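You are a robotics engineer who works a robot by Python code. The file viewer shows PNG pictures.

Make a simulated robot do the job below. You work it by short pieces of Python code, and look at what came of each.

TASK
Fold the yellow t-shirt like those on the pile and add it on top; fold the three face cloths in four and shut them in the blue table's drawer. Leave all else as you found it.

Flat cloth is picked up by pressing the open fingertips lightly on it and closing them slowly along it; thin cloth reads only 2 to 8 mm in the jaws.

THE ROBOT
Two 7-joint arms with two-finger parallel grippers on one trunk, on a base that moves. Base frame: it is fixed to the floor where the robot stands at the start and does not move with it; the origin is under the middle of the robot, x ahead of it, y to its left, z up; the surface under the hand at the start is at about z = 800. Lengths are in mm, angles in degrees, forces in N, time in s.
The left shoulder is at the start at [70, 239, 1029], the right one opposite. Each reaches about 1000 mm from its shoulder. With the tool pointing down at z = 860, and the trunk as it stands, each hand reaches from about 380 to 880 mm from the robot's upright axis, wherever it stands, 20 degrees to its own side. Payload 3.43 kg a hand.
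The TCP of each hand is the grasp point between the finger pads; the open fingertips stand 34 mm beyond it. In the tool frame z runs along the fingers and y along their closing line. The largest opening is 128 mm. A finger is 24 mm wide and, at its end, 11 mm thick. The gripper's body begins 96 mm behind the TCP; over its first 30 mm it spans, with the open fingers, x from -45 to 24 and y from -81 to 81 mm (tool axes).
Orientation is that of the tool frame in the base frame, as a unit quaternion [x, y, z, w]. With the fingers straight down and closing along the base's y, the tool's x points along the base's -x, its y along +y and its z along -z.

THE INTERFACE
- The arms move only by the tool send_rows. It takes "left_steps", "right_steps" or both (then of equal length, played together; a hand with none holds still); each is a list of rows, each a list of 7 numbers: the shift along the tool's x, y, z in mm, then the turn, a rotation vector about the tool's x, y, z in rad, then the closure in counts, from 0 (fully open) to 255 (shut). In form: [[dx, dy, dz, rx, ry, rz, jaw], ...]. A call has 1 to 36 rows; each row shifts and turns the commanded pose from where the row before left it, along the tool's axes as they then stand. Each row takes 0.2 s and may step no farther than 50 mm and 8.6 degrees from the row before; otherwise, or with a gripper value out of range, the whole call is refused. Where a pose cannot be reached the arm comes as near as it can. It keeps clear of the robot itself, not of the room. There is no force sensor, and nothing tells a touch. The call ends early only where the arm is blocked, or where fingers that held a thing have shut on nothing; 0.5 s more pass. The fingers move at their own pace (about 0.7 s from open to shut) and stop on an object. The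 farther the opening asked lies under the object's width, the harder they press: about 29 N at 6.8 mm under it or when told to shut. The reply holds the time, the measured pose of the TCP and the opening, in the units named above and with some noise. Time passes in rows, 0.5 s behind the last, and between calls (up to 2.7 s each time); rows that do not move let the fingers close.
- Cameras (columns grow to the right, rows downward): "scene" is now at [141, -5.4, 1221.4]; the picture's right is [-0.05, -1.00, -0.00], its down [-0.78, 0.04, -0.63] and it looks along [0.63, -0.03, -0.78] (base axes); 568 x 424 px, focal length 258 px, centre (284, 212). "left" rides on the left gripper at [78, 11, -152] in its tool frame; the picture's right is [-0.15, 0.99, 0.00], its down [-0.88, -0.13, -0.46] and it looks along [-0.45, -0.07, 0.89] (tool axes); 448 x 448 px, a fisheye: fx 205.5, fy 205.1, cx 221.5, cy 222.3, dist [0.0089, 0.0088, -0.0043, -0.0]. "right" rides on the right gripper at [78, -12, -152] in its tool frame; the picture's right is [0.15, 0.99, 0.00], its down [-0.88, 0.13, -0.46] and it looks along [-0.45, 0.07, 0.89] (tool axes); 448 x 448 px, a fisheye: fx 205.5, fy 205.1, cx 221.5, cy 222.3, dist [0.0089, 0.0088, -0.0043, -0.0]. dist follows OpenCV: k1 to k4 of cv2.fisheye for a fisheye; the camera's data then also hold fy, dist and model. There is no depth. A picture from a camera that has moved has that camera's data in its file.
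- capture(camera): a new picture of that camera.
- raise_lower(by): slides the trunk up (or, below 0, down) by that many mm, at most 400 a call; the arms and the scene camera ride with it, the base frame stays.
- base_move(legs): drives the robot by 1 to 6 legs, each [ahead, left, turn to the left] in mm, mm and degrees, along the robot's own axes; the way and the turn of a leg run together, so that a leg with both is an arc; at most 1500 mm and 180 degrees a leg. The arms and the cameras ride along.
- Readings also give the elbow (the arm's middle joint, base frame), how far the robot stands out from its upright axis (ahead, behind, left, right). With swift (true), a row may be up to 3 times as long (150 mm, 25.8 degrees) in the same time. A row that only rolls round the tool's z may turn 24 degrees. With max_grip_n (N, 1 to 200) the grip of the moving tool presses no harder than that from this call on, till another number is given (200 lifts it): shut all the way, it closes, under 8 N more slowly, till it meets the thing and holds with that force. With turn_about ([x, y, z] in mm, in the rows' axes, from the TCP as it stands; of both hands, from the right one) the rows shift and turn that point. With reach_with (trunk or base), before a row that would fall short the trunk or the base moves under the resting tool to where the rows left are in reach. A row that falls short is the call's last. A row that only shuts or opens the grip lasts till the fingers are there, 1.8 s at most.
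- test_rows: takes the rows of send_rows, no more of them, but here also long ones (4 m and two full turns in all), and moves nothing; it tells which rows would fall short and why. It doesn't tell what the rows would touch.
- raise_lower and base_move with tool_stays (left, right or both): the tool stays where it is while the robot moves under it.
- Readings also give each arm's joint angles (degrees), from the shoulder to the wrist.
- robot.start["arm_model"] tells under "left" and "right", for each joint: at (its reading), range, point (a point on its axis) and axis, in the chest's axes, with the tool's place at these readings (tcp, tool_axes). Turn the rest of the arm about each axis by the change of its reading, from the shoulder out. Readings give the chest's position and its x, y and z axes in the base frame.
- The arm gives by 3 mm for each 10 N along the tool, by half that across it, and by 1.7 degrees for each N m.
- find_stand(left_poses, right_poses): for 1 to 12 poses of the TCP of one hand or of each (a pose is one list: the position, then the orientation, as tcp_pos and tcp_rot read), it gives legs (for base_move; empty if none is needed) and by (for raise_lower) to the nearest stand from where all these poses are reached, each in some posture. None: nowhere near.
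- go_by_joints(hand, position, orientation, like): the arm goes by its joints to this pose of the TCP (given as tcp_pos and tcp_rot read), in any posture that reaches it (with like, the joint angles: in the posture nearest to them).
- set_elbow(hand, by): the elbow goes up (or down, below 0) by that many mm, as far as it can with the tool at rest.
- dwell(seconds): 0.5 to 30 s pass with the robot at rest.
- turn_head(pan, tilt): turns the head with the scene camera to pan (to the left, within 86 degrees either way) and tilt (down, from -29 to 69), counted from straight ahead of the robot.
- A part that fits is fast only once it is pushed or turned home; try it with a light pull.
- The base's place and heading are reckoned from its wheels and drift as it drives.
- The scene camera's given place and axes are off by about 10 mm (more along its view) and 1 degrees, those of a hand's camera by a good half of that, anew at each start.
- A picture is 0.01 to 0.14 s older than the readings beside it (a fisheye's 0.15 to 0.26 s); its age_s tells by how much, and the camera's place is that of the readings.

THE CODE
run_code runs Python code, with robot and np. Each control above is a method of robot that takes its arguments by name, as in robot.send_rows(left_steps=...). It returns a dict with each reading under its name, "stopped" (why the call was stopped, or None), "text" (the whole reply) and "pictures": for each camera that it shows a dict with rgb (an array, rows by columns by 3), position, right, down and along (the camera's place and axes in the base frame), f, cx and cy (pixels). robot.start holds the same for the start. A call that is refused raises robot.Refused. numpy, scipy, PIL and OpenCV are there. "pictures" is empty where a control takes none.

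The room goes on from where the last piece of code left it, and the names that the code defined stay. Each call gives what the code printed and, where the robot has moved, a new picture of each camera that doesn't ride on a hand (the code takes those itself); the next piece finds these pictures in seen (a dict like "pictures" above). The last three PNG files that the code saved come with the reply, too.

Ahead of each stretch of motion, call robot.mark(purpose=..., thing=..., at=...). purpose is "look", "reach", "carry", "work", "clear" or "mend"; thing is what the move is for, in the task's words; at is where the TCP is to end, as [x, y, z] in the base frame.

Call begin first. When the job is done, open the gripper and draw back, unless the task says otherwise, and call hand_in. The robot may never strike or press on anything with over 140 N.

Request:
begin()

```text
The code runs in /workdir/runs/start0.
clock: 0.0
left_tcp_pos: [614.0, 166.5, 903.5]
left_tcp_rot: [-0.001, 1.0, 0.0, -0.001]
left_width: 128.0
left_joint angles: [86.9, 31.8, -67.4, 98.0, 90.1, -111.0, 65.7]
left_elbow: [450.0, 440.0, 1021.0]
right_tcp_pos: [638.4, -347.2, 887.1]
right_tcp_rot: [0.001, 1.0, 0.001, 0.001]
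right_width: 128.0
right_joint angles: [80.4, 46.6, -59.1, 92.2, -96.4, 113.6, -137.5]
right_elbow: [383.0, -532.0, 993.0]
trunk travel left (down, up): [-509.0, 431.0]
robot x, y, heading: [-4.5, 3.0, 0.2]
stands out: [700.0, 300.0, 520.0, 620.0]
chest position: [4.7, -0.6, 1028.5]
chest axes: [[1.0, 0.0, -0.0046], [0.0, 1.0, 0.0006], [0.0046, -0.0006, 1.0]]
head pan, tilt: [-3.1, 50.9]
at 0 s; pictures: scene
```

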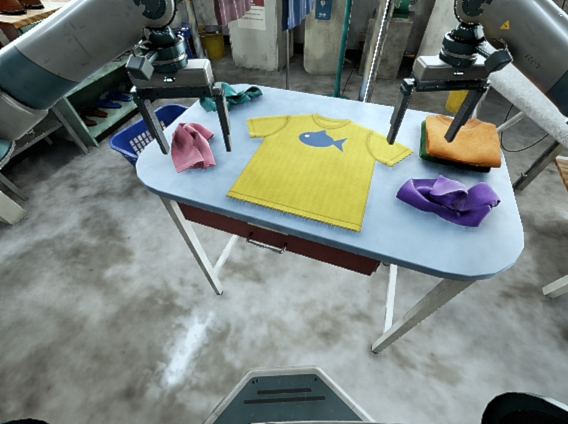

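```python
import numpy as np, cv2, json
from PIL import Image
print(robot.start.keys())
for k,v in robot.start.items():
    if k not in('pictures',): print(k, v)
P={}
for c in ['scene','left','right']:
    r=robot.capture(camera=c)
    p=r['pictures'][c]; P[c]=p
    print(c,{k:v for k,v in p.items() if k!='rgb'})
    im=Image.fromarray(p['rgb']); im=im.resize((im.width*2,im.height*2),Image.LANCZOS); im.save(f'{c}0.png')
```

```text
dict_keys(['stopped', 'text', 'clock', 'left_tcp_pos', 'left_tcp_rot', 'left_width', 'left_joint angles', 'left_elbow', 'right_tcp_pos', 'right_tcp_rot', 'right_width', 'right_joint angles', 'right_elbow', 'trunk travel left (down, up)', 'robot x, y, heading', 'stands out', 'chest position', 'chest axes', 'head pan, tilt', 'pictures', 'arm_model'])
stopped None
text clock: 0.0
left_tcp_pos: [614.0, 166.5, 903.5]
left_tcp_rot: [-0.001, 1.0, 0.0, -0.001]
left_width: 128.0
left_joint angles: [86.9, 31.8, -67.4, 98.0, 90.1, -111.0, 65.7]
left_elbow: [450.0, 440.0, 1021.0]
right_tcp_pos: [638.4, -347.2, 887.1]
right_tcp_rot: [0.001, 1.0, 0.001, 0.001]
right_width: 128.0
right_joint angles: [80.4, 46.6, -59.1, 92.2, -96.4, 113.6, -137.5]
right_elbow: [383.0, -532.0, 993.0]
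trunk travel left (down, up): [-509.0, 431.0]
robot x, y, heading: [-4.5, 3.0, 0.2]
stands out: [700.0, 300.0, 520.0, 620.0]
chest position: [4.7, -0.6, 1028.5]
chest axes: [[1.0, 0.0, -0.0046], [0.0, 1.0, 0.0006], [0.0046, -0.0006, 1.0]]
head pan, tilt: [-3.1, 50.9]
clock 0.0
left_tcp_pos [614.0, 166.5, 903.5]
left_tcp_rot [-0.001, 1.0, 0.0, -0.001]
left_width 128.0
left_joint angles [86.9, 31.8, -67.4, 98.0, 90.1, -111.0, 65.7]
left_elbow [450.0, 440.0, 1021.0]
right_tcp_pos [638.4, -347.2, 887.1]
right_tcp_rot [0.001, 1.0, 0.001, 0.001]
right_width 128.0
right_joint angles [80.4, 46.6, -59.1, 92.2, -96.4, 113.6, -137.5]
right_elbow [383.0, -532.0, 993.0]
trunk travel left (down, up) [-509.0, 431.0]
robot x, y, heading [-4.5, 3.0, 0.2]
stands out [700.0, 300.0, 520.0, 620.0]
chest position [4.7, -0.6, 1028.5]
chest axes [[1.0, 0.0, -0.0046], [0.0, 1.0, 0.0006], [0.0046, -0.0006, 1.0]]
head pan, tilt [-3.1, 50.9]
arm_model {'left': {'at': [86.94, 31.83, -67.42, 97.97, 90.11, -111.02, 65.67], 'range': [[-66.0, 170.0], [-23.0, 147.0], [-147.0, 147.0], [2.0, 144.0], [-164.0, 164.0], [-115.0, 115.0], [-172.0, 172.0]], 'point': [[65.3, 163.9, 0.6], [65.3, 240.0, 0.5], [174.4, 307.8, -4.8], [445.4, 440.4, -5.6], [516.3, 362.3, 33.7], [603.8, 167.8, 116.7], [604.3, 167.7, 61.7]], 'axis': [[0.0, -1.0, 0.0006], [0.0487, 0.0006, 0.9988], [-0.8486, -0.5273, 0.0417], [0.1573, -0.3268, -0.9319], [-0.3825, 0.8498, -0.3626], [-0.9108, -0.4129, -0.0069], [-0.008, 0.0009, 1.0]], 'slides': [False, False, False, False, False, False, False], 'tcp': [605.7, 167.6, -119.3], 'tool_axes': [[-1.0, -0.001, -0.008], [-0.001, 1.0, -0.001], [0.008, -0.0009, -1.0]]}, 'right': {'at': [80.4, 46.65, -59.1, 92.21, -96.42, 113.63, -137.52], 'range': [[-66.0, 170.0], [-23.0, 147.0], [-147.0, 147.0], [2.0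, 144.0], [-164.0, 164.0], [-115.0, 115.0], [-172.0, 172.0]], 'point': [[65.3, -162.7, 0.8], [65.3, -238.8, 0.8], [152.4, -332.3, -13.5], [378.3, -531.1, -33.5], [473.7, -487.7, 7.5], [627.6, -346.5, 101.2], [628.2, -346.4, 46.2]], 'axis': [[0.0, -1.0, 0.0006], [-0.1622, -0.0006, -0.9868], [0.6774, -0.7272, -0.1109], [-0.2293, -0.352, 0.9075], [0.6723, 0.6169, 0.4092], [-0.6738, 0.7389, -0.0069], [0.0115, 0.0011, -0.9999]], 'slides': [False, False, False, False, False, False, False], 'tcp': [630.3, -346.2, -134.8], 'tool_axes': [[-0.9999, 0.002, -0.0115], [0.002, 1.0, 0.0012], [0.0115, 0.0011, -0.9999]]}}
scene {'position': array([ 141. ,   -5.4, 1221.4]), 'right': array([-5.460e-02, -9.985e-01, -3.000e-04]), 'down': array([-0.778 ,  0.0428, -0.6268]), 'along': array([ 0.6259, -0.034 , -0.7792]), 'f': 257.5, 'cx': 284.0, 'cy': 212.0, 'age_s': 0.047}
left {'position': array([ 537. ,  178.1, 1055.5]), 'right': array([1.451e-01, 9.895e-01, 6.000e-04]), 'down': array([ 0.8818, -0.1295,  0.4535]), 'along': array([ 0.4488, -0.0653, -0.8913]), 'f': 205.5, 'cx': 221.5, 'cy': 222.3, 'fy': 205.1, 'dist': array([ 0.0089,  0.0088, -0.0043, -0.    ]), 'model': 'fisheye', 'age_s': 0.189}
right {'position': array([ 559.6, -358.6, 1039.2]), 'right': array([-0.1448,  0.9894,  0.0028]), 'down': array([0.8803, 0.1276, 0.457 ]), 'along': array([ 0.4518,  0.0688, -0.8895]), 'f': 205.5, 'cx': 221.5, 'cy': 222.3, 'fy': 205.1, 'dist': array([ 0.0089,  0.0088, -0.0043, -0.    ]), 'model': 'fisheye', 'age_s': 0.217}
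at 0 s; pictures: scene0.png, left0.png, right0.png
```

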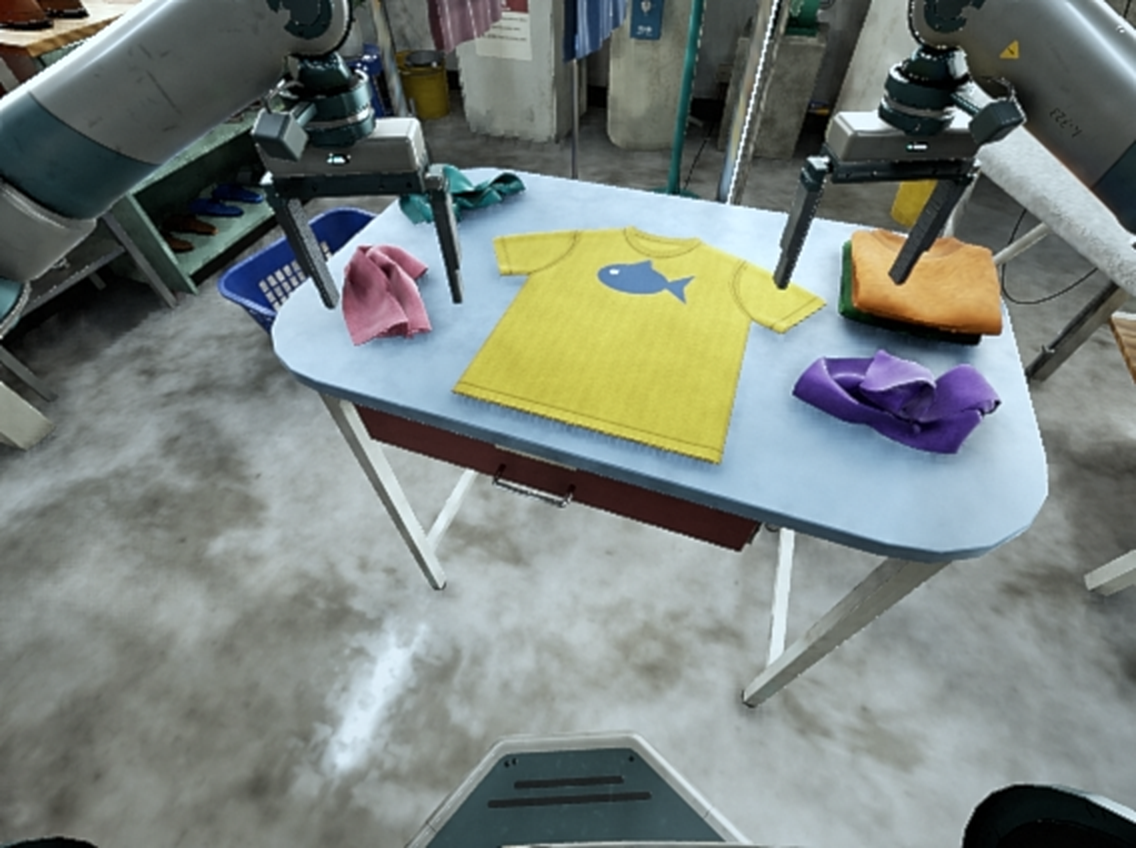

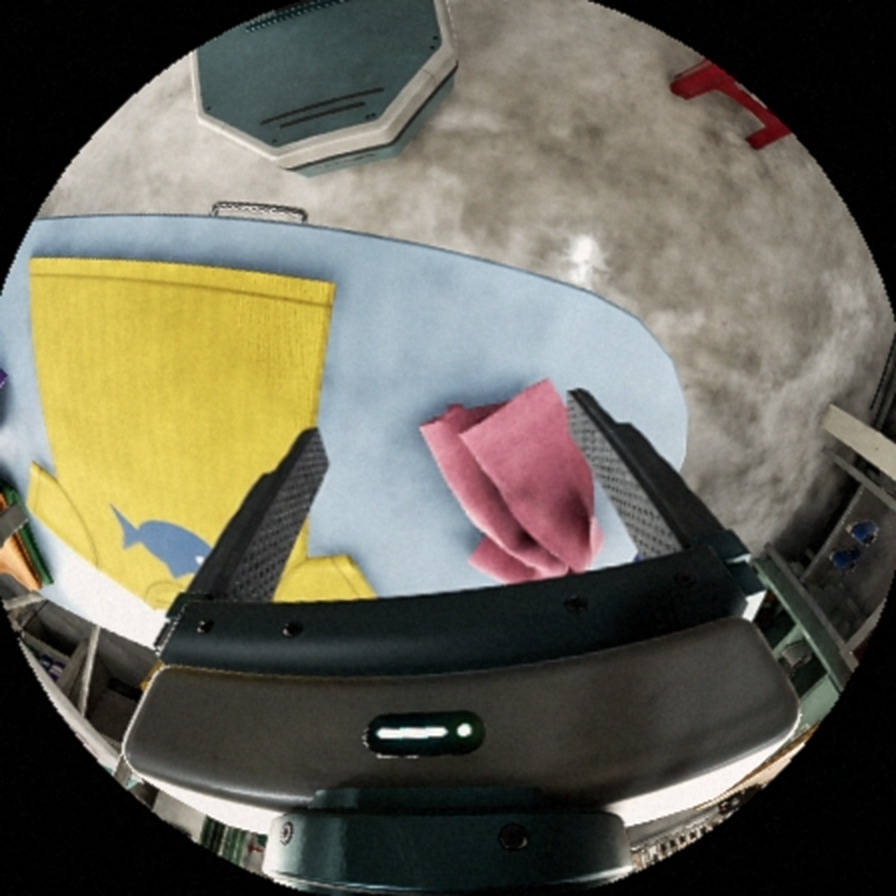

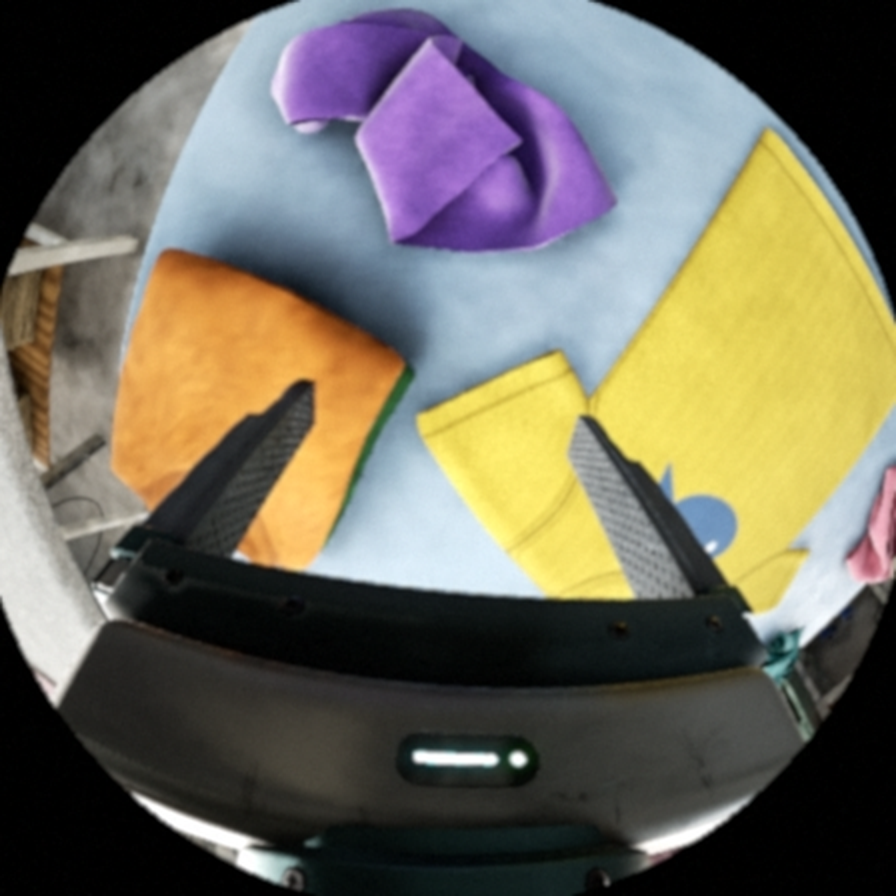

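```python
from scipy.spatial.transform import Rotation as Rot
def ray(p,u,v):
    if p.get('model')=='fisheye':
        x=(u-p['cx'])/p['f']; y=(v-p['cy'])/p['fy']; td=np.hypot(x,y); k=p['dist']; t=td
        for _ in range(10):
            t=td/(1+k[0]*t**2+k[1]*t**4+k[2]*t**6+k[3]*t**8)
        s=np.sin(t)/max(td,1e-9); d=np.array([x*s,y*s,np.cos(t)])
    else:
        d=np.array([(u-p['cx'])/p['f'],(v-p['cy'])/p['f'],1.])
    d=d[0]*np.array(p['right'])+d[1]*np.array(p['down'])+d[2]*np.array(p['along'])
    return d/np.linalg.norm(d)
def onz(p,u,v,z):
    d=ray(p,u,v); o=np.array(p['position']); return o+d*(z-o[2])/d[2]
def proj(p,X):
    X=np.asarray(X,float)-np.array(p['position'])
    x=X@np.array(p['right']);y=X@np.array(p['down']);z=X@np.array(p['along'])
    if p.get('model')=='fisheye':
        r=np.hypot(x,y); t=np.arctan2(r,z); k=p['dist']
        td=t*(1+k[0]*t**2+k[1]*t**4+k[2]*t**6+k[3]*t**8); s=td/np.maximum(r,1e-9)
        return np.stack([p['cx']+p['f']*x*s,p['cy']+p['fy']*y*s],-1)
    z=np.where(z>1,z,1e-3)
    return np.stack([p['cx']+p['f']*x/z,p['cy']+p['f']*y/z],-1)
def tri(obs):
    A=np.zeros((3,3));b=np.zeros(3);L=[]
    for p,u,v in obs:
        d=ray(p,u,v);M=np.eye(3)-np.outer(d,d);A+=M;b+=M@np.array(p['position']);L.append((M,np.array(p['position'])))
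    X=np.linalg.solve(A,b); return X.round(1),[round(float(np.linalg.norm(M@(X-o))),1) for M,o in L]
def h(u,v): return ((u+.5)/2-.5,(v+.5)/2-.5)
S,L,R=P['scene'],P['left'],P['right']
print('hemL',tri([(S,*h(454,390)),(L,*h(334,283))]))
print('hemR',tri([(S,*h(720,462)),(L,*h(30,259)),(R,*h(768,128))]))
print('hemR LR',tri([(L,*h(30,259)),(R,*h(768,128))]))
print('slvR top',tri([(S,*h(826,301)),(R,*h(417,416))]))
print('slvR bot',tri([(S,*h(782,333)),(R,*h(560,350))]))
print('armpit R',tri([(S,*h(752,321)),(R,*h(590,402))]))
print('fish tail',tri([(S,*h(694,276)),(L,*h(124,549))]),tri([(S,*h(686,303)),(L,*h(110,503)),(R,*h(670,464))]))
print('eye',tri([(S,*h(614,271)),(L,*h(201,561)),(R,*h(711,547))]))
print('handle L',tri([(S,*h(495,482)),(L,*h(303,211))]),'handle R',tri([(S,*h(563,503)),(L,*h(215,205))]))
print('pile near-left',tri([(S,*h(853,306)),(R,*h(405,362))]),'near right',tri([(S,*h(1000,333)),(R,*h(165,250))]))
def ortho(p,z,xr=(300,1000),yr=(-650,500),s=1.0,name=None,grid=50,pts=None):
    xs=np.arange(xr[1],xr[0],-1/s); ys=np.arange(yr[1],yr[0],-1/s)
    Xg,Yg=np.meshgrid(xs,ys,indexing='ij')
    uv=proj(p,np.stack([Xg,Yg,np.full_like(Xg,z)],-1)).astype(np.float32)
    im=cv2.remap(p['rgb'],uv[...,0],uv[...,1],cv2.INTER_CUBIC)
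    im=np.ascontiguousarray(im)
    if grid:
        ov=im.copy()
        for x in range(int(np.ceil(xr[0]/grid))*grid,int(xr[1]),grid):
            r=int((xr[1]-x)*s); cv2.line(ov,(0,r),(im.shape[1],r),(0,0,0),1)
        for y in range(int(np.ceil(yr[0]/grid))*grid,int(yr[1]),grid):
            c=int((yr[1]-y)*s); cv2.line(ov,(c,0),(c,im.shape[0]),(0,0,0),1)
        im=cv2.addWeighted(im,.8,ov,.2,0)
        for x in range(int(np.ceil(xr[0]/grid))*grid,int(xr[1]),grid):
            r=int((xr[1]-x)*s); cv2.putText(im,str(x),(2,r+4),0,.4,(255,0,0),1)
        for y in range(int(np.ceil(yr[0]/grid))*grid,int(yr[1]),grid):
            c=int((yr[1]-y)*s); cv2.putText(im,str(y),(c-14,12),0,.4,(255,0,0),1)
    if pts is not None:
        for q in pts: cv2.circle(im,(int((yr[1]-q[1])*s),int((xr[1]-q[0])*s)),4,(255,0,0),1)
    if name: Image.fromarray(im).save(name)
    return im
ortho(S,800,name='o_s.png');ortho(L,800,name='o_l.png');ortho(R,800,name='o_r.png');
```

```text
hemL (array([545.2, 104.4, 788.6]), [1.4, 1.4])
hemR (array([ 425.3, -168.4,  803.2]), [3.9, 11.3, 9.5])
hemR LR (array([ 427.4, -166.4,  805.1]), [10.2, 10.2])
slvR top (array([ 657.5, -360.9,  809.2]), [1.8, 1.8])
slvR bot (array([ 601.9, -285. ,  809.5]), [3.4, 3.4])
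armpit R (array([ 630.4, -257. ,  806.9]), [4.4, 4.4])
fish tail (array([ 749. , -215.9,  787.5]), [0.8, 0.8]) (array([ 673.6, -178.2,  803. ]), [8.5, 7.6, 5.8])
eye (array([747.5, -92.6, 804.6]), [9.1, 7.1, 5.2])
handle L (array([477.9,  65.1, 697.6]), [0.8, 0.8]) handle R (array([445.6, -16.1, 697.8]), [0.8, 0.8])
pile near-left (array([ 618.7, -370.6,  830.9]), [1.5, 1.5]) near right (array([ 565.2, -520.8,  826.5]), [2.5, 2.5])
at 0 s; pictures: o_s.png, o_l.png, o_r.png
```

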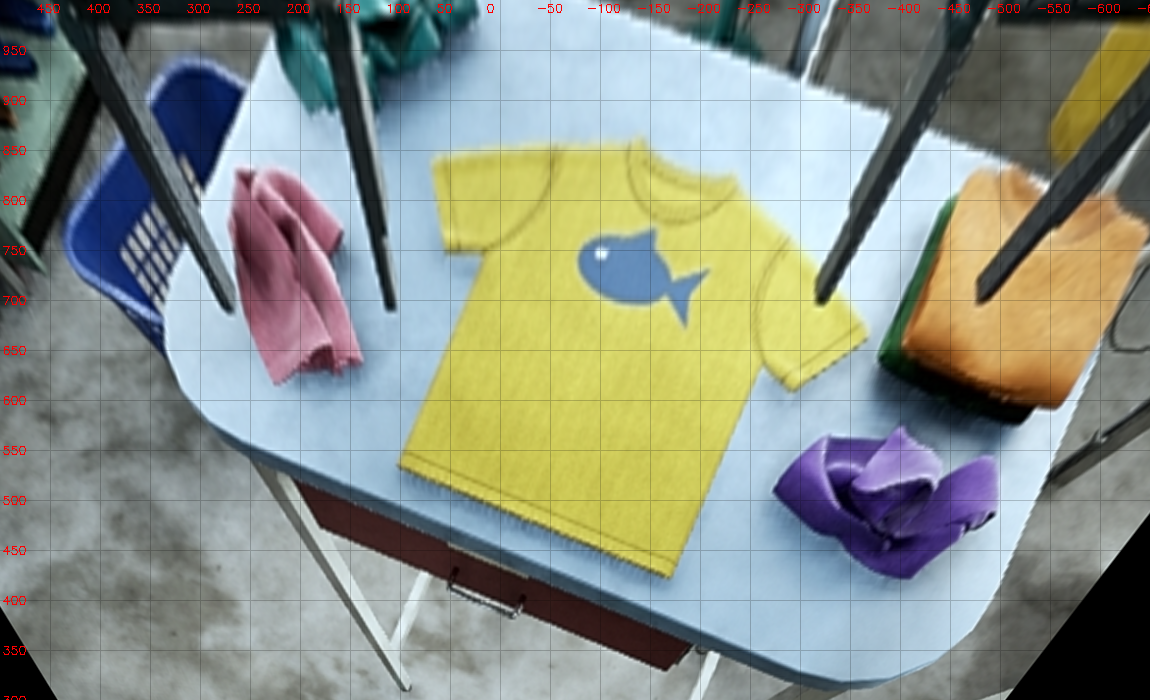

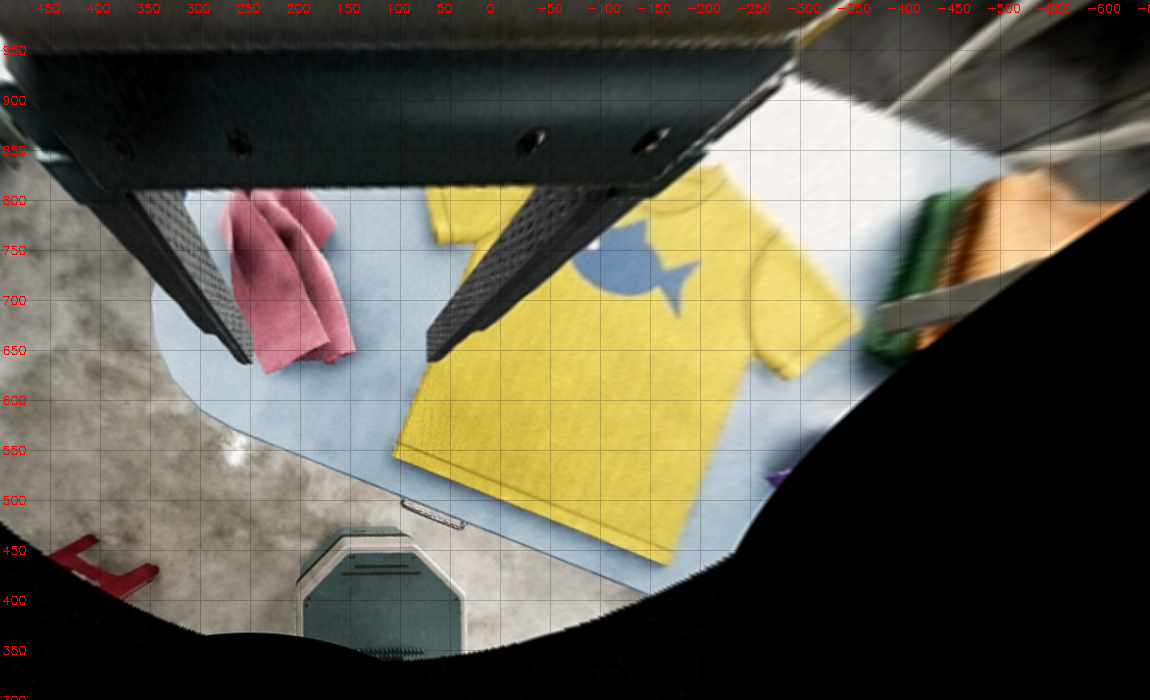

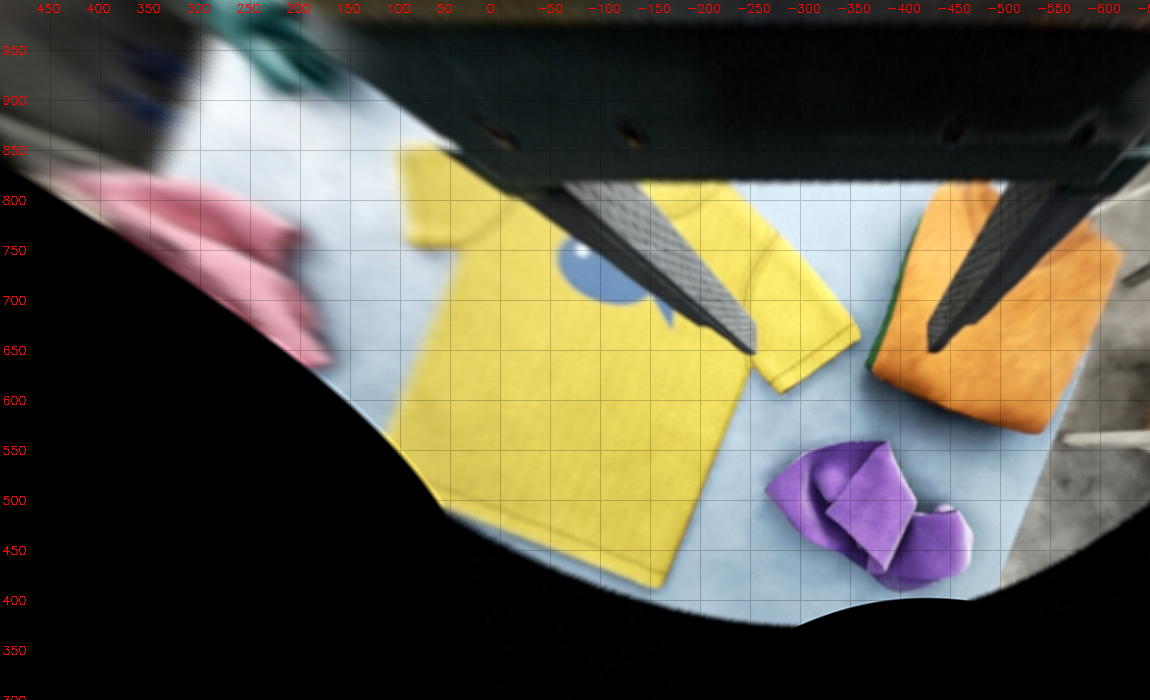

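```python
import time
def cap(c,n=1):
    ims=[]
    for i in range(n):
        p=robot.capture(camera=c)['pictures'][c]; ims.append(p['rgb'].astype(float))
    p=dict(p); p['rgb']=np.mean(ims,0).round().astype(np.uint8); return p
def crop(p,box,s,name=None):
    im=Image.fromarray(p['rgb']).crop(box); im=im.resize((int(im.width*s),int(im.height*s)),Image.BICUBIC)
    if name: im.save(name)
    return im
S=cap('scene',3);R=cap('right',3)
crop(S,(385,95,525,240),7,'a.png');crop(R,(30,100,250,310),5,'b.png');crop(S,(150,70,290,190),7,'c.png')
print(robot.capture(camera='scene')['text'])
```

```text
taken
at 0 s; pictures: a.png, b.png, c.png
```

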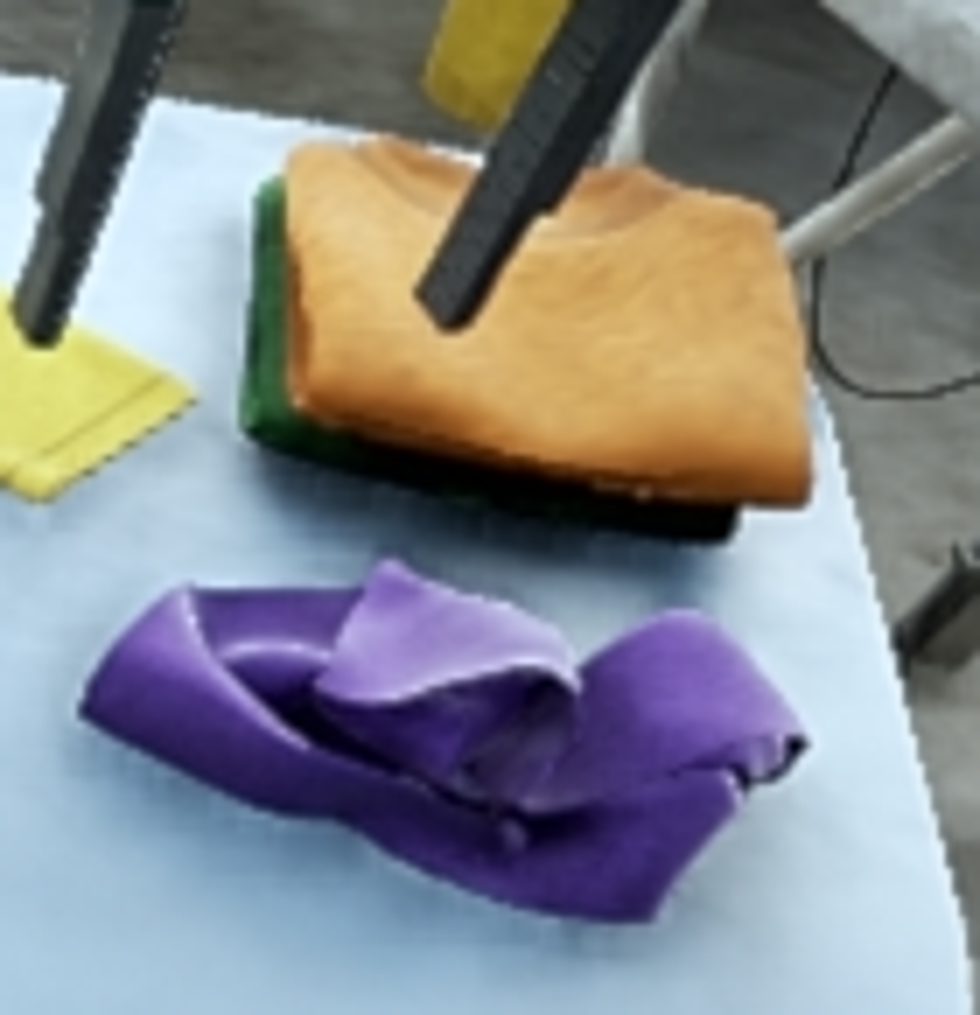

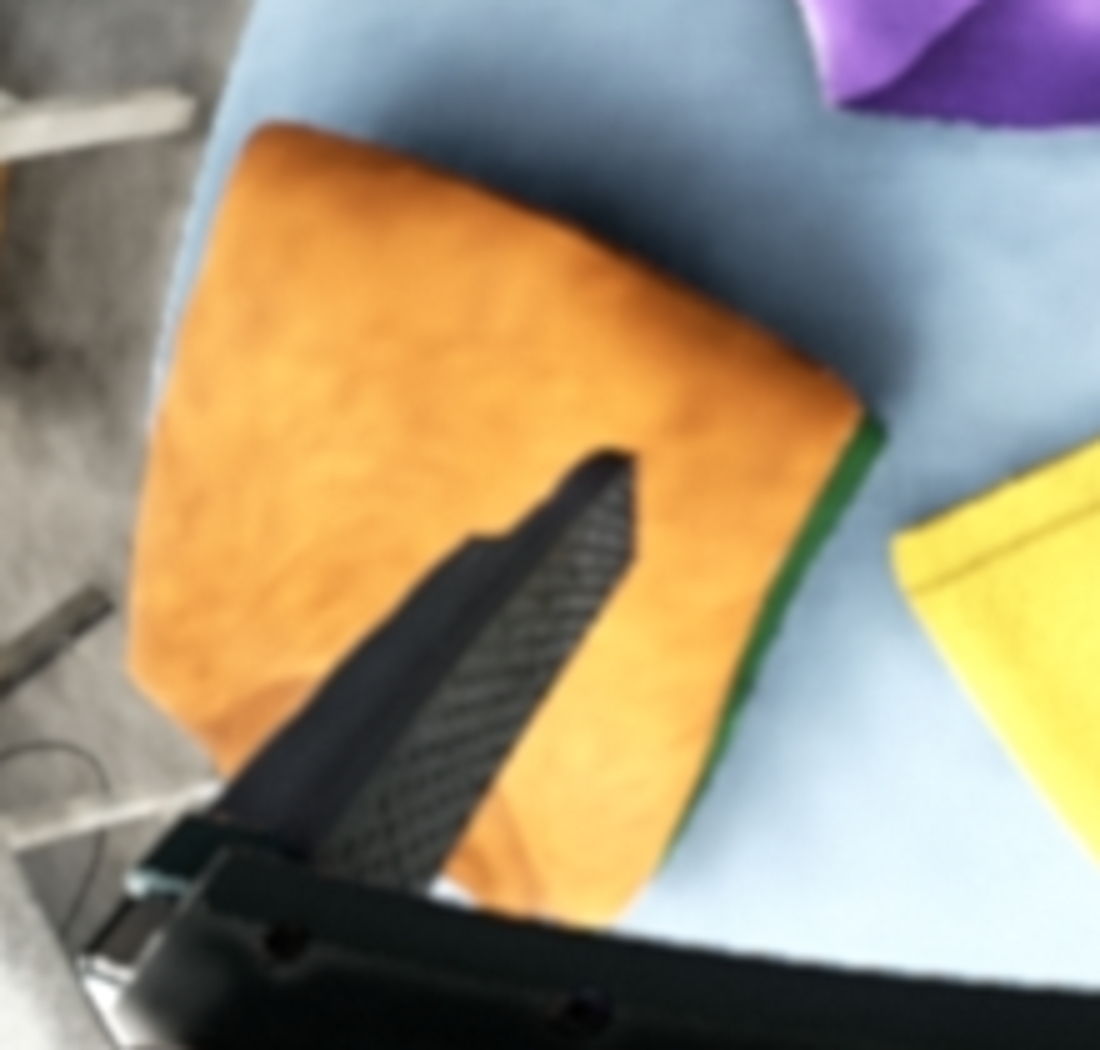

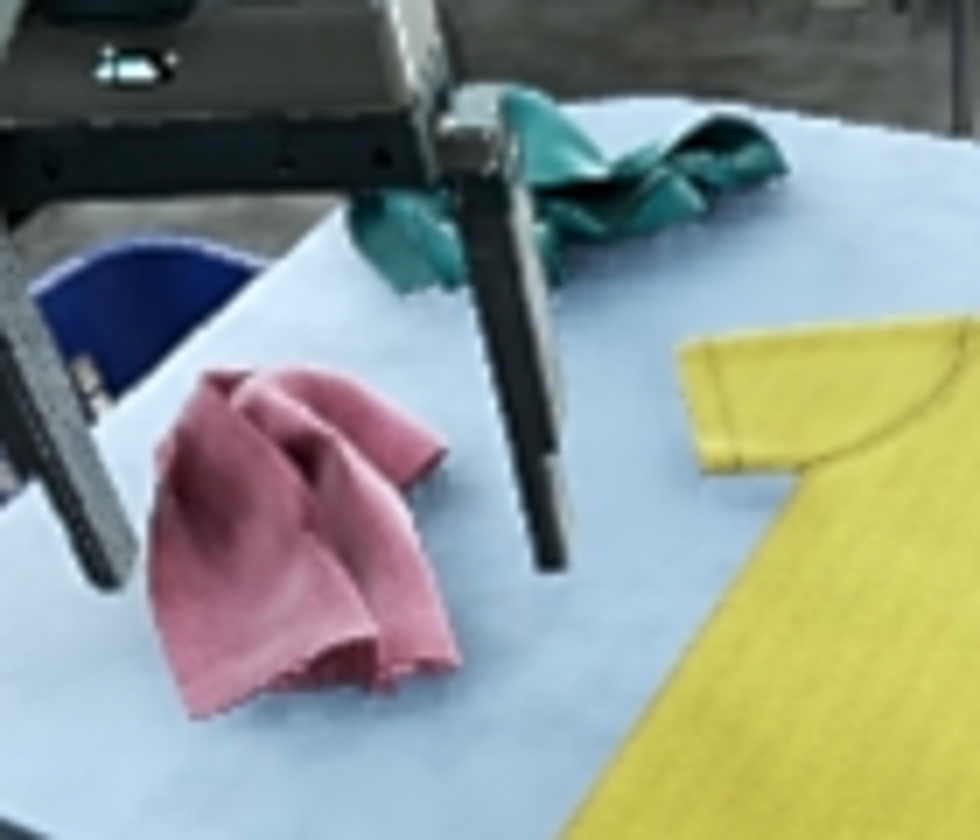

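```python
S=cap('scene',8);L=cap('left',4);R=cap('right',4)
crop(S,(290,100,370,160),12,'a.png');crop(S,(415,100,505,175),11,'b.png');crop(L,(0,90,200,320),4.5,'c.png')
for nm,p,pts in [('S front',S,[(330,386),(600,463),(880,541)]),('L front',L,[(40,216),(230,218),(400,237),(550,277)]),('S far',S,[(530,172),(700,199),(830,221)])]:
    X=np.array([onz(p,*h(*q),800) for q in pts]); c=np.polyfit(X[:,1],X[:,0],1); print(nm,X.round(0)[:,:2].tolist(),np.degrees(np.arctan(c[0])),c[1])
```

```text
S front [[549.0, 239.0], [429.0, -52.0], [332.0, -293.0]] 22.24192272207494 451.037476626912
L front [[406.0, -140.0], [484.0, 48.0], [524.0, 154.0], [560.0, 241.0]] 21.859092991721486 463.22642510635313
S far [[1044.0, 12.0], [936.0, -262.0], [859.0, -448.0]] 21.935923880962346 1040.0676106278597
at 0 s; pictures: a.png, b.png, c.png
```

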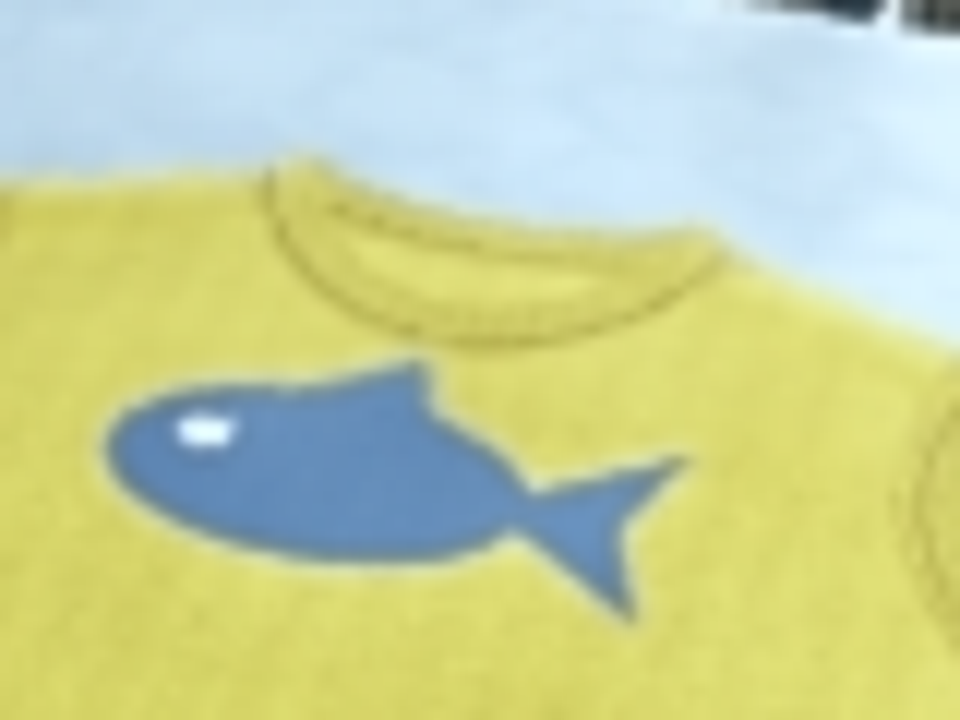

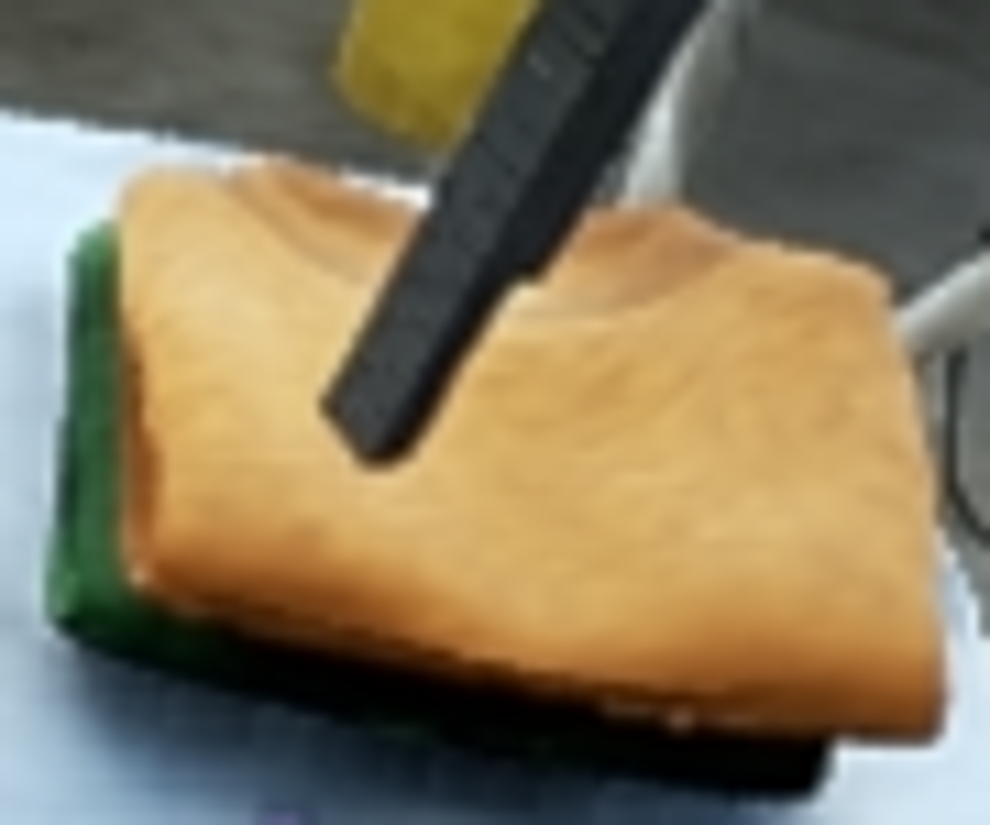

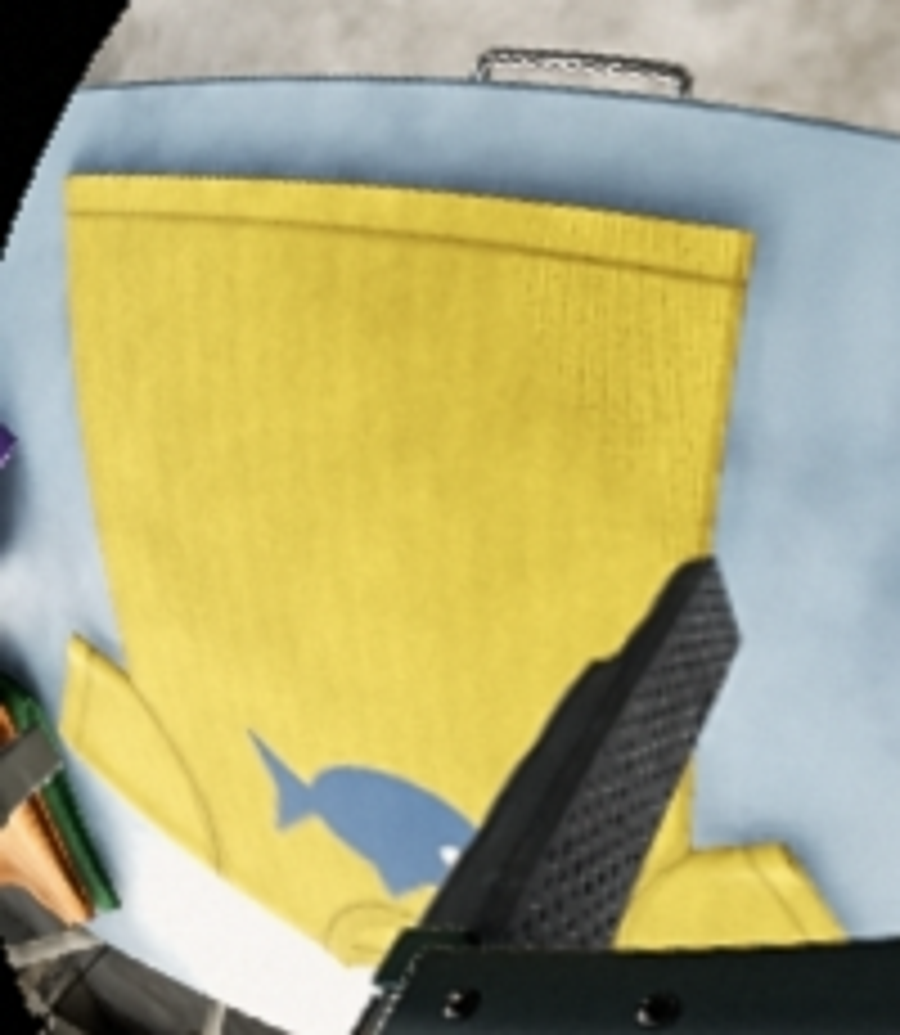

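```python
from scipy.optimize import least_squares
from scipy.interpolate import CubicSpline, PchipInterpolator
from scipy.spatial.transform import Slerp
AM=robot.start['arm_model']
def fk(side,q):
    m=AM[side]; Rm=np.eye(3); t=np.zeros(3); pts=[]
    for i in range(7):
        a=np.array(m['axis'][i]);a=a/np.linalg.norm(a);p=np.array(m['point'][i])
        pts.append(Rm@p+t)
        Ri=Rot.from_rotvec(a*np.radians(q[i]-m['at'][i])).as_matrix()
        t=Rm@(p-Ri@p)+t; Rm=Rm@Ri
    return Rm@np.array(m['tcp'])+t, Rm@np.array(m['tool_axes']).T, pts
def ik(side,p,Rm,q0,wq=0.02):
    rg=np.array(AM[side]['range']); mid=rg.mean(1); hw=(rg[:,1]-rg[:,0])/2
    def f(q):
        pp,RR,_=fk(side,q)
        return np.r_[pp-p,200*Rot.from_matrix(RR@Rm.T).as_rotvec(),wq*(q-q0),1.0*((q-mid)/hw)**6]
    s=least_squares(f,np.clip(q0,rg[:,0]+1.1,rg[:,1]-1.1),bounds=(rg[:,0]+1,rg[:,1]-1))
    return s.x,np.linalg.norm(s.fun[:6])
RD=np.array([[-1,0,0],[0,1,0],[0,0,-1.]])
def Rz(a): return Rot.from_euler('z',a,degrees=True).as_matrix()
def ori(yaw,tilt=0,tdir=0):
    # tool down, turned by yaw about z; then fingers leaned by tilt toward heading tdir
    ax=np.array([np.sin(np.radians(tdir)),-np.cos(np.radians(tdir)),0])
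    return Rot.from_rotvec(ax*np.radians(tilt)).as_matrix()@Rz(yaw)@RD
print(ori(0,30,0)[:,2])
qL=np.array(AM['left']['at']);qR=np.array(AM['right']['at'])
for up in (150,250,350):
  for u0 in (60,):
    print('up',up,'u0',u0)
    for nm,u,w,z,t in [('grip',815,135,834,0),('high',870,135,1200,35),('mid',680,135,1050,30),('end',485,135,835,25),('hem',830,10,834,0),('slv',550,-70,834,0)]:
        o=''
        for side,sg,q0 in(('left',1,qL),('right',-1,qR)):
            q,e=ik(side,np.array([u-u0-5,sg*w,z-1028-up]),ori(-90,t,0),q0+np.array([0,0,0,0,0,0,-90*sg]))
            o+=f' {side} e={e:.1f} {q.round(0)}'
        print(' ',nm,o)
```

```text
[ 0.5        0.        -0.8660254]
up 150 u0 60
  grip  left e=0.0 [ 76.  17. -80.  58.  76. -88. -49.] right e=0.0 [  73.   16.  -73.   58. -110.   92.  -50.]
  high  left e=0.0 [101.  22. -74.  75.  67. -90. -40.] right e=0.0 [  97.   21.  -68.   75. -118.   94.  -42.]
  mid  left e=0.0 [ 89.  35. -76. 119.  66. -98. -11.] right e=0.0 [  85.   34.  -71.  119. -116.  102.  -13.]
  end  left e=9.4 [  67.   35.  -94.  143.   43. -102.   15.] right e=9.6 [  56.   35.  -81.  143. -140.  110.    5.]
  hem  left e=0.0 [ 78.  -1. -81.  39.  76. -87. -51.] right e=0.0 [  76.   -2.  -74.   39. -111.   89.  -51.]
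  slv  left e=0.0 [ 72.   8. -86. 103.  73. -95.   3.] right e=0.0 [  68.    8.  -81.  103. -110.  100.    2.]
up 250 u0 60
  grip  left e=0.0 [ 70.  13. -81.  49.  72. -80. -54.] right e=0.0 [  67.   13.  -74.   49. -114.   83.  -55.]
  high  left e=0.0 [ 92.  25. -75.  82.  61. -86. -36.] right e=0.0 [  88.   24.  -68.   82. -124.   90.  -38.]
  mid  left e=0.0 [ 77.  35. -78. 120.  54. -94. -10.] right e=0.0 [  72.   34.  -71.  120. -129.   99.  -14.]
  end  left e=0.0 [ 50.  37. -92. 136.  24. -97.   5.] right e=0.0 [  44.   37.  -86.  136. -158.   99.    0.]
  hem  left e=0.1 [ 72.  -9. -83.  20.  74. -77. -61.] right e=0.1 [  71.   -9.  -76.   20. -112.   78.  -61.]
  slv  left e=0.0 [ 62.   8. -88.  97.  62. -91.  -2.] right e=0.0 [  57.    8.  -82.   97. -122.   96.   -5.]
up 350 u0 60
  grip  left e=0.1 [ 64.   4. -82.  28.  73. -70. -65.] right e=0.1 [  62.    4.  -75.   28. -114.   72.  -66.]
  high  left e=0.0 [ 84.  26. -77.  84.  54. -80. -32.] right e=0.0 [  79.   25.  -70.   84. -130.   84.  -36.]
  mid  left e=0.0 [ 67.  35. -81. 117.  42. -89. -11.] right e=0.0 [  61.   34.  -73.  117. -141.   93.  -16.]
  end  left e=0.0 [ 41.  36. -94. 123.  14. -86.   2.] right e=0.1 [  56.   33. -114.  123. -163.   81.   18.]
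  hem  left e=20.9 [ 65. -12. -83.  10.  72. -64. -66.] right e=20.9 [  65.  -12.  -80.   10. -110.   64.  -66.]
  slv  left e=0.0 [ 54.   6. -90.  86.  54. -84.  -8.] right e=0.0 [  49.    6.  -83.   86. -131.   89.  -12.]
at 0 s; pictures: none, as the robot has not moved
```

```python
print('red',onz(L,*h(672,90),0),onz(L,*h(755,148),0),onz(L,*h(672,90),300))
print('base front',onz(L,*h(285,168),250),onz(L,*h(390,148),250),onz(L,*h(455,65),250),onz(S,*h(500,737),250),onz(S,*h(635,735),250))
print('legs',onz(S,*h(440,588),0),onz(S,*h(748,705),0))
ST={}; CMD={}; JAW={'left':0,'right':0}; LOG=[]
def upd(r):
    ST.update({k:v for k,v in r.items() if k!='pictures'})
    if r.get('stopped'): print('STOPPED:',r['stopped'])
    return r
def meas(s): return np.array(ST[s+'_tcp_pos'],float),Rot.from_quat(ST[s+'_tcp_rot']).as_matrix()
def sync(sides=('left','right')):
    for s in sides: CMD[s]=meas(s)
upd(robot.start); sync()
# table frame: u away from the robot, w to the left
TA=-22.0
def W(u,w,z): return Rz(TA)@np.array([u,w,z],float)
def T(p): return np.asarray(p,float)@Rz(TA)
def O(yaw,tilt=0,tdir=0): return Rz(TA)@ori(yaw,tilt,tdir)
def cnt(wd): return int(round(np.clip(255*(1-wd/128),0,255)))
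def show():
    for s in('left','right'):
        p,Rm=meas(s); print(s,'uwz',T(p).round(1),'cmd',T(CMD[s][0]).round(1),'w',ST[s+'_width'],'q',np.round(ST[s+'_joint angles']).astype(int).tolist())
    print('t',ST['clock'],'base',T([*ST['robot x, y, heading'][:2],0]).round(0)[:2],ST['robot x, y, heading'][2],'chest z',ST['chest position'][2])
def to_rows(s,poses):
    p0,R0=CMD[s]; rows=[]
    for p,Rm,j in poses:
        rows.append([*map(float,R0.T@(p-p0)),*map(float,Rot.from_matrix(R0.T@Rm).as_rotvec()),int(j)]); p0,R0=p,Rm
    return rows
def run(left=None,right=None,test=False,**kw):
    D={s:list(v) for s,v in(('left',left),('right',right)) if v is not None}
    n=max(len(v) for v in D.values())
    for v in D.values(): v+= [v[-1]]*(n-len(v))
    if test:
        idx=np.unique(np.linspace(0,n-1,min(n,36)).round().astype(int))
        r=robot.test_rows(**{s+'_steps':to_rows(s,[v[i] for i in idx]) for s,v in D.items()}); print(r['text']); return r
    for i in range(0,n,36):
        r=upd(robot.send_rows(**{s+'_steps':to_rows(s,v[i:i+36]) for s,v in D.items()},**kw)); LOG.append(r['text'])
        for s,v in D.items():
            p,Rm,j=v[min(i+36,n)-1]; CMD[s]=(p,Rm); JAW[s]=j
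        if r.get('stopped'):
            print(r['text']); sync(D.keys()); break
    return r
def path(s,wps,n,ease=True,start=None,ts=None):
    # wps: [(pos base, R or None, jaw or None)]; smooth curve through them in n rows
    p0,R0,j0=start if start else (*CMD[s],JAW[s])
    Ps=[p0];Rs=[R0];Js=[j0]
    for p,Rm,j in wps:
        Ps.append(np.asarray(p,float));Rs.append(Rs[-1] if Rm is None else Rm);Js.append(Js[-1] if j is None else j)
    Ps=np.array(Ps);RR=Rot.from_matrix(np.array(Rs))
    if ts is None:
        d=np.maximum(np.linalg.norm(np.diff(Ps,axis=0),axis=1),300*(RR[:-1].inv()*RR[1:]).magnitude())+1e-3
        tt=np.r_[0,np.cumsum(d)]
    else: tt=np.r_[0,ts]
    tt=tt/tt[-1]
    x=np.arange(1,n+1)/n
    if ease:
        g=np.linspace(0,1,400); a=min(.3,2.5/n) if n>2 else .3; v=np.clip(np.minimum(g,1-g)/a,0.05,1); c=np.cumsum(v); c=(c-c[0])/(c[-1]-c[0]); x=np.interp(x,g,c)
    PP=PchipInterpolator(tt,T(Ps))(x)@Rz(TA).T; Q=Slerp(tt,RR)(np.clip(x,0,1)).as_matrix(); J=np.interp(x,tt,Js)
    return [(PP[i],Q[i],int(round(J[i]))) for i in range(n)]
def mx(s,ps):
    r=np.array(to_rows(s,ps)); return np.linalg.norm(r[:,:3],axis=1).max(),np.degrees(np.linalg.norm(r[:,3:6],axis=1).max())
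def auto(wl=None,wr=None,v=42,rv=8.0,nmin=2,ts=None,ease=True):
    D={s:w for s,w in(('left',wl),('right',wr)) if w is not None}
    for n in range(nmin,200):
        out={s:path(s,w,n,ts=ts,ease=ease) for s,w in D.items()}
        if all(mx(s,o)[0]<=v and mx(s,o)[1]<=rv for s,o in out.items()): return out
def mark(purpose,thing,at): robot.mark(purpose=purpose,thing=thing,at=[float(round(x)) for x in at])
def base_to(u,w,hd=0,**kw):
    x,y,a=ST['robot x, y, heading']; d=Rz(-a)@(W(u,w,0)-[x,y,0]); th=(TA+hd)-a
    d=Rz(-th/2)@d/np.sinc(np.radians(th/2)/np.pi)
    r=upd(robot.base_move(legs=[[float(d[0]),float(d[1]),float(th)]],**kw)); sync(); return r
def topv(p,z=800,ur=(380,1000),wr=(-350,620),s=1.2,name=None,grid=50,pts=None):
    q=dict(p)
    for k in('position','right','down','along'): q[k]=T(p[k])
    return ortho(q,z,ur,wr,s,name,grid,pts)
topv(S,name='a.png');
```

```text
red [102.76871087 858.86901854   0.        ] [ 240.58158985 1136.17879386    0.        ] [226.18830986 665.3771137  300.        ]
base front [305.24169151 -95.72550028 250.        ] [317.1450311 110.7725697 250.       ] [159.2028192  255.53857328 250.        ] [275.94456313  99.13845586 250.        ] [ 266.74046913 -120.51615209  250.        ]
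legs [631.15812348 280.21832142   0.        ] [ 340.57883083 -396.34193932    0.        ]
at 0 s; pictures: a.png
```

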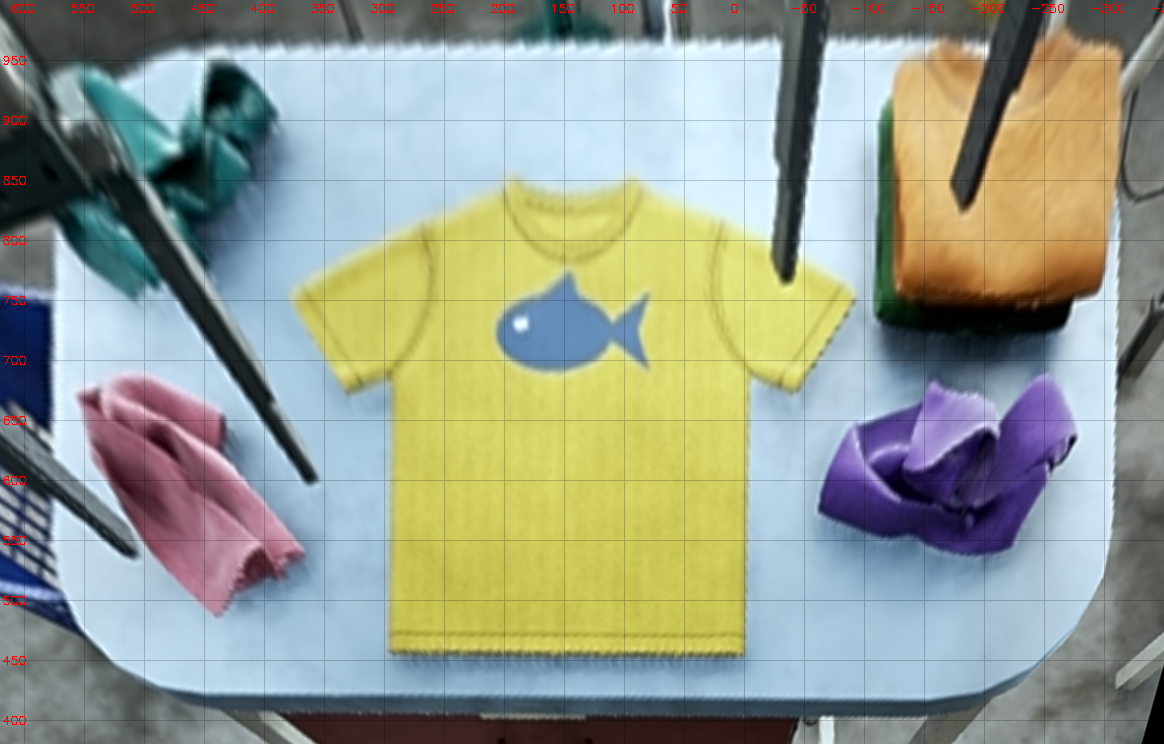

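```python
mark('reach','yellow t-shirt',W(715,325,1103))
upd(robot.raise_lower(by=200)); sync()
base_to(100,160); show()
S=cap('scene',4);L=cap('left',2);R=cap('right',2)
topv(S,name='a.png');crop(L,(0,0,448,448),2,'b.png');crop(R,(0,0,448,448),2,'c.png');
```

```text
left uwz [ 718.2  319.7 1103.9] cmd [ 718.2  319.7 1103.9] w 128.0 q [87, 32, -68, 98, 90, -111, 66]
right uwz [ 741.2 -194.3 1087.5] cmd [ 741.2 -194.3 1087.5] w 128.0 q [80, 47, -59, 92, -96, 114, -138]
t 5.5 base [107. 154.] -22.2 chest z 1228.5
at 5 s; pictures: scene, a.png, b.png, c.png
```

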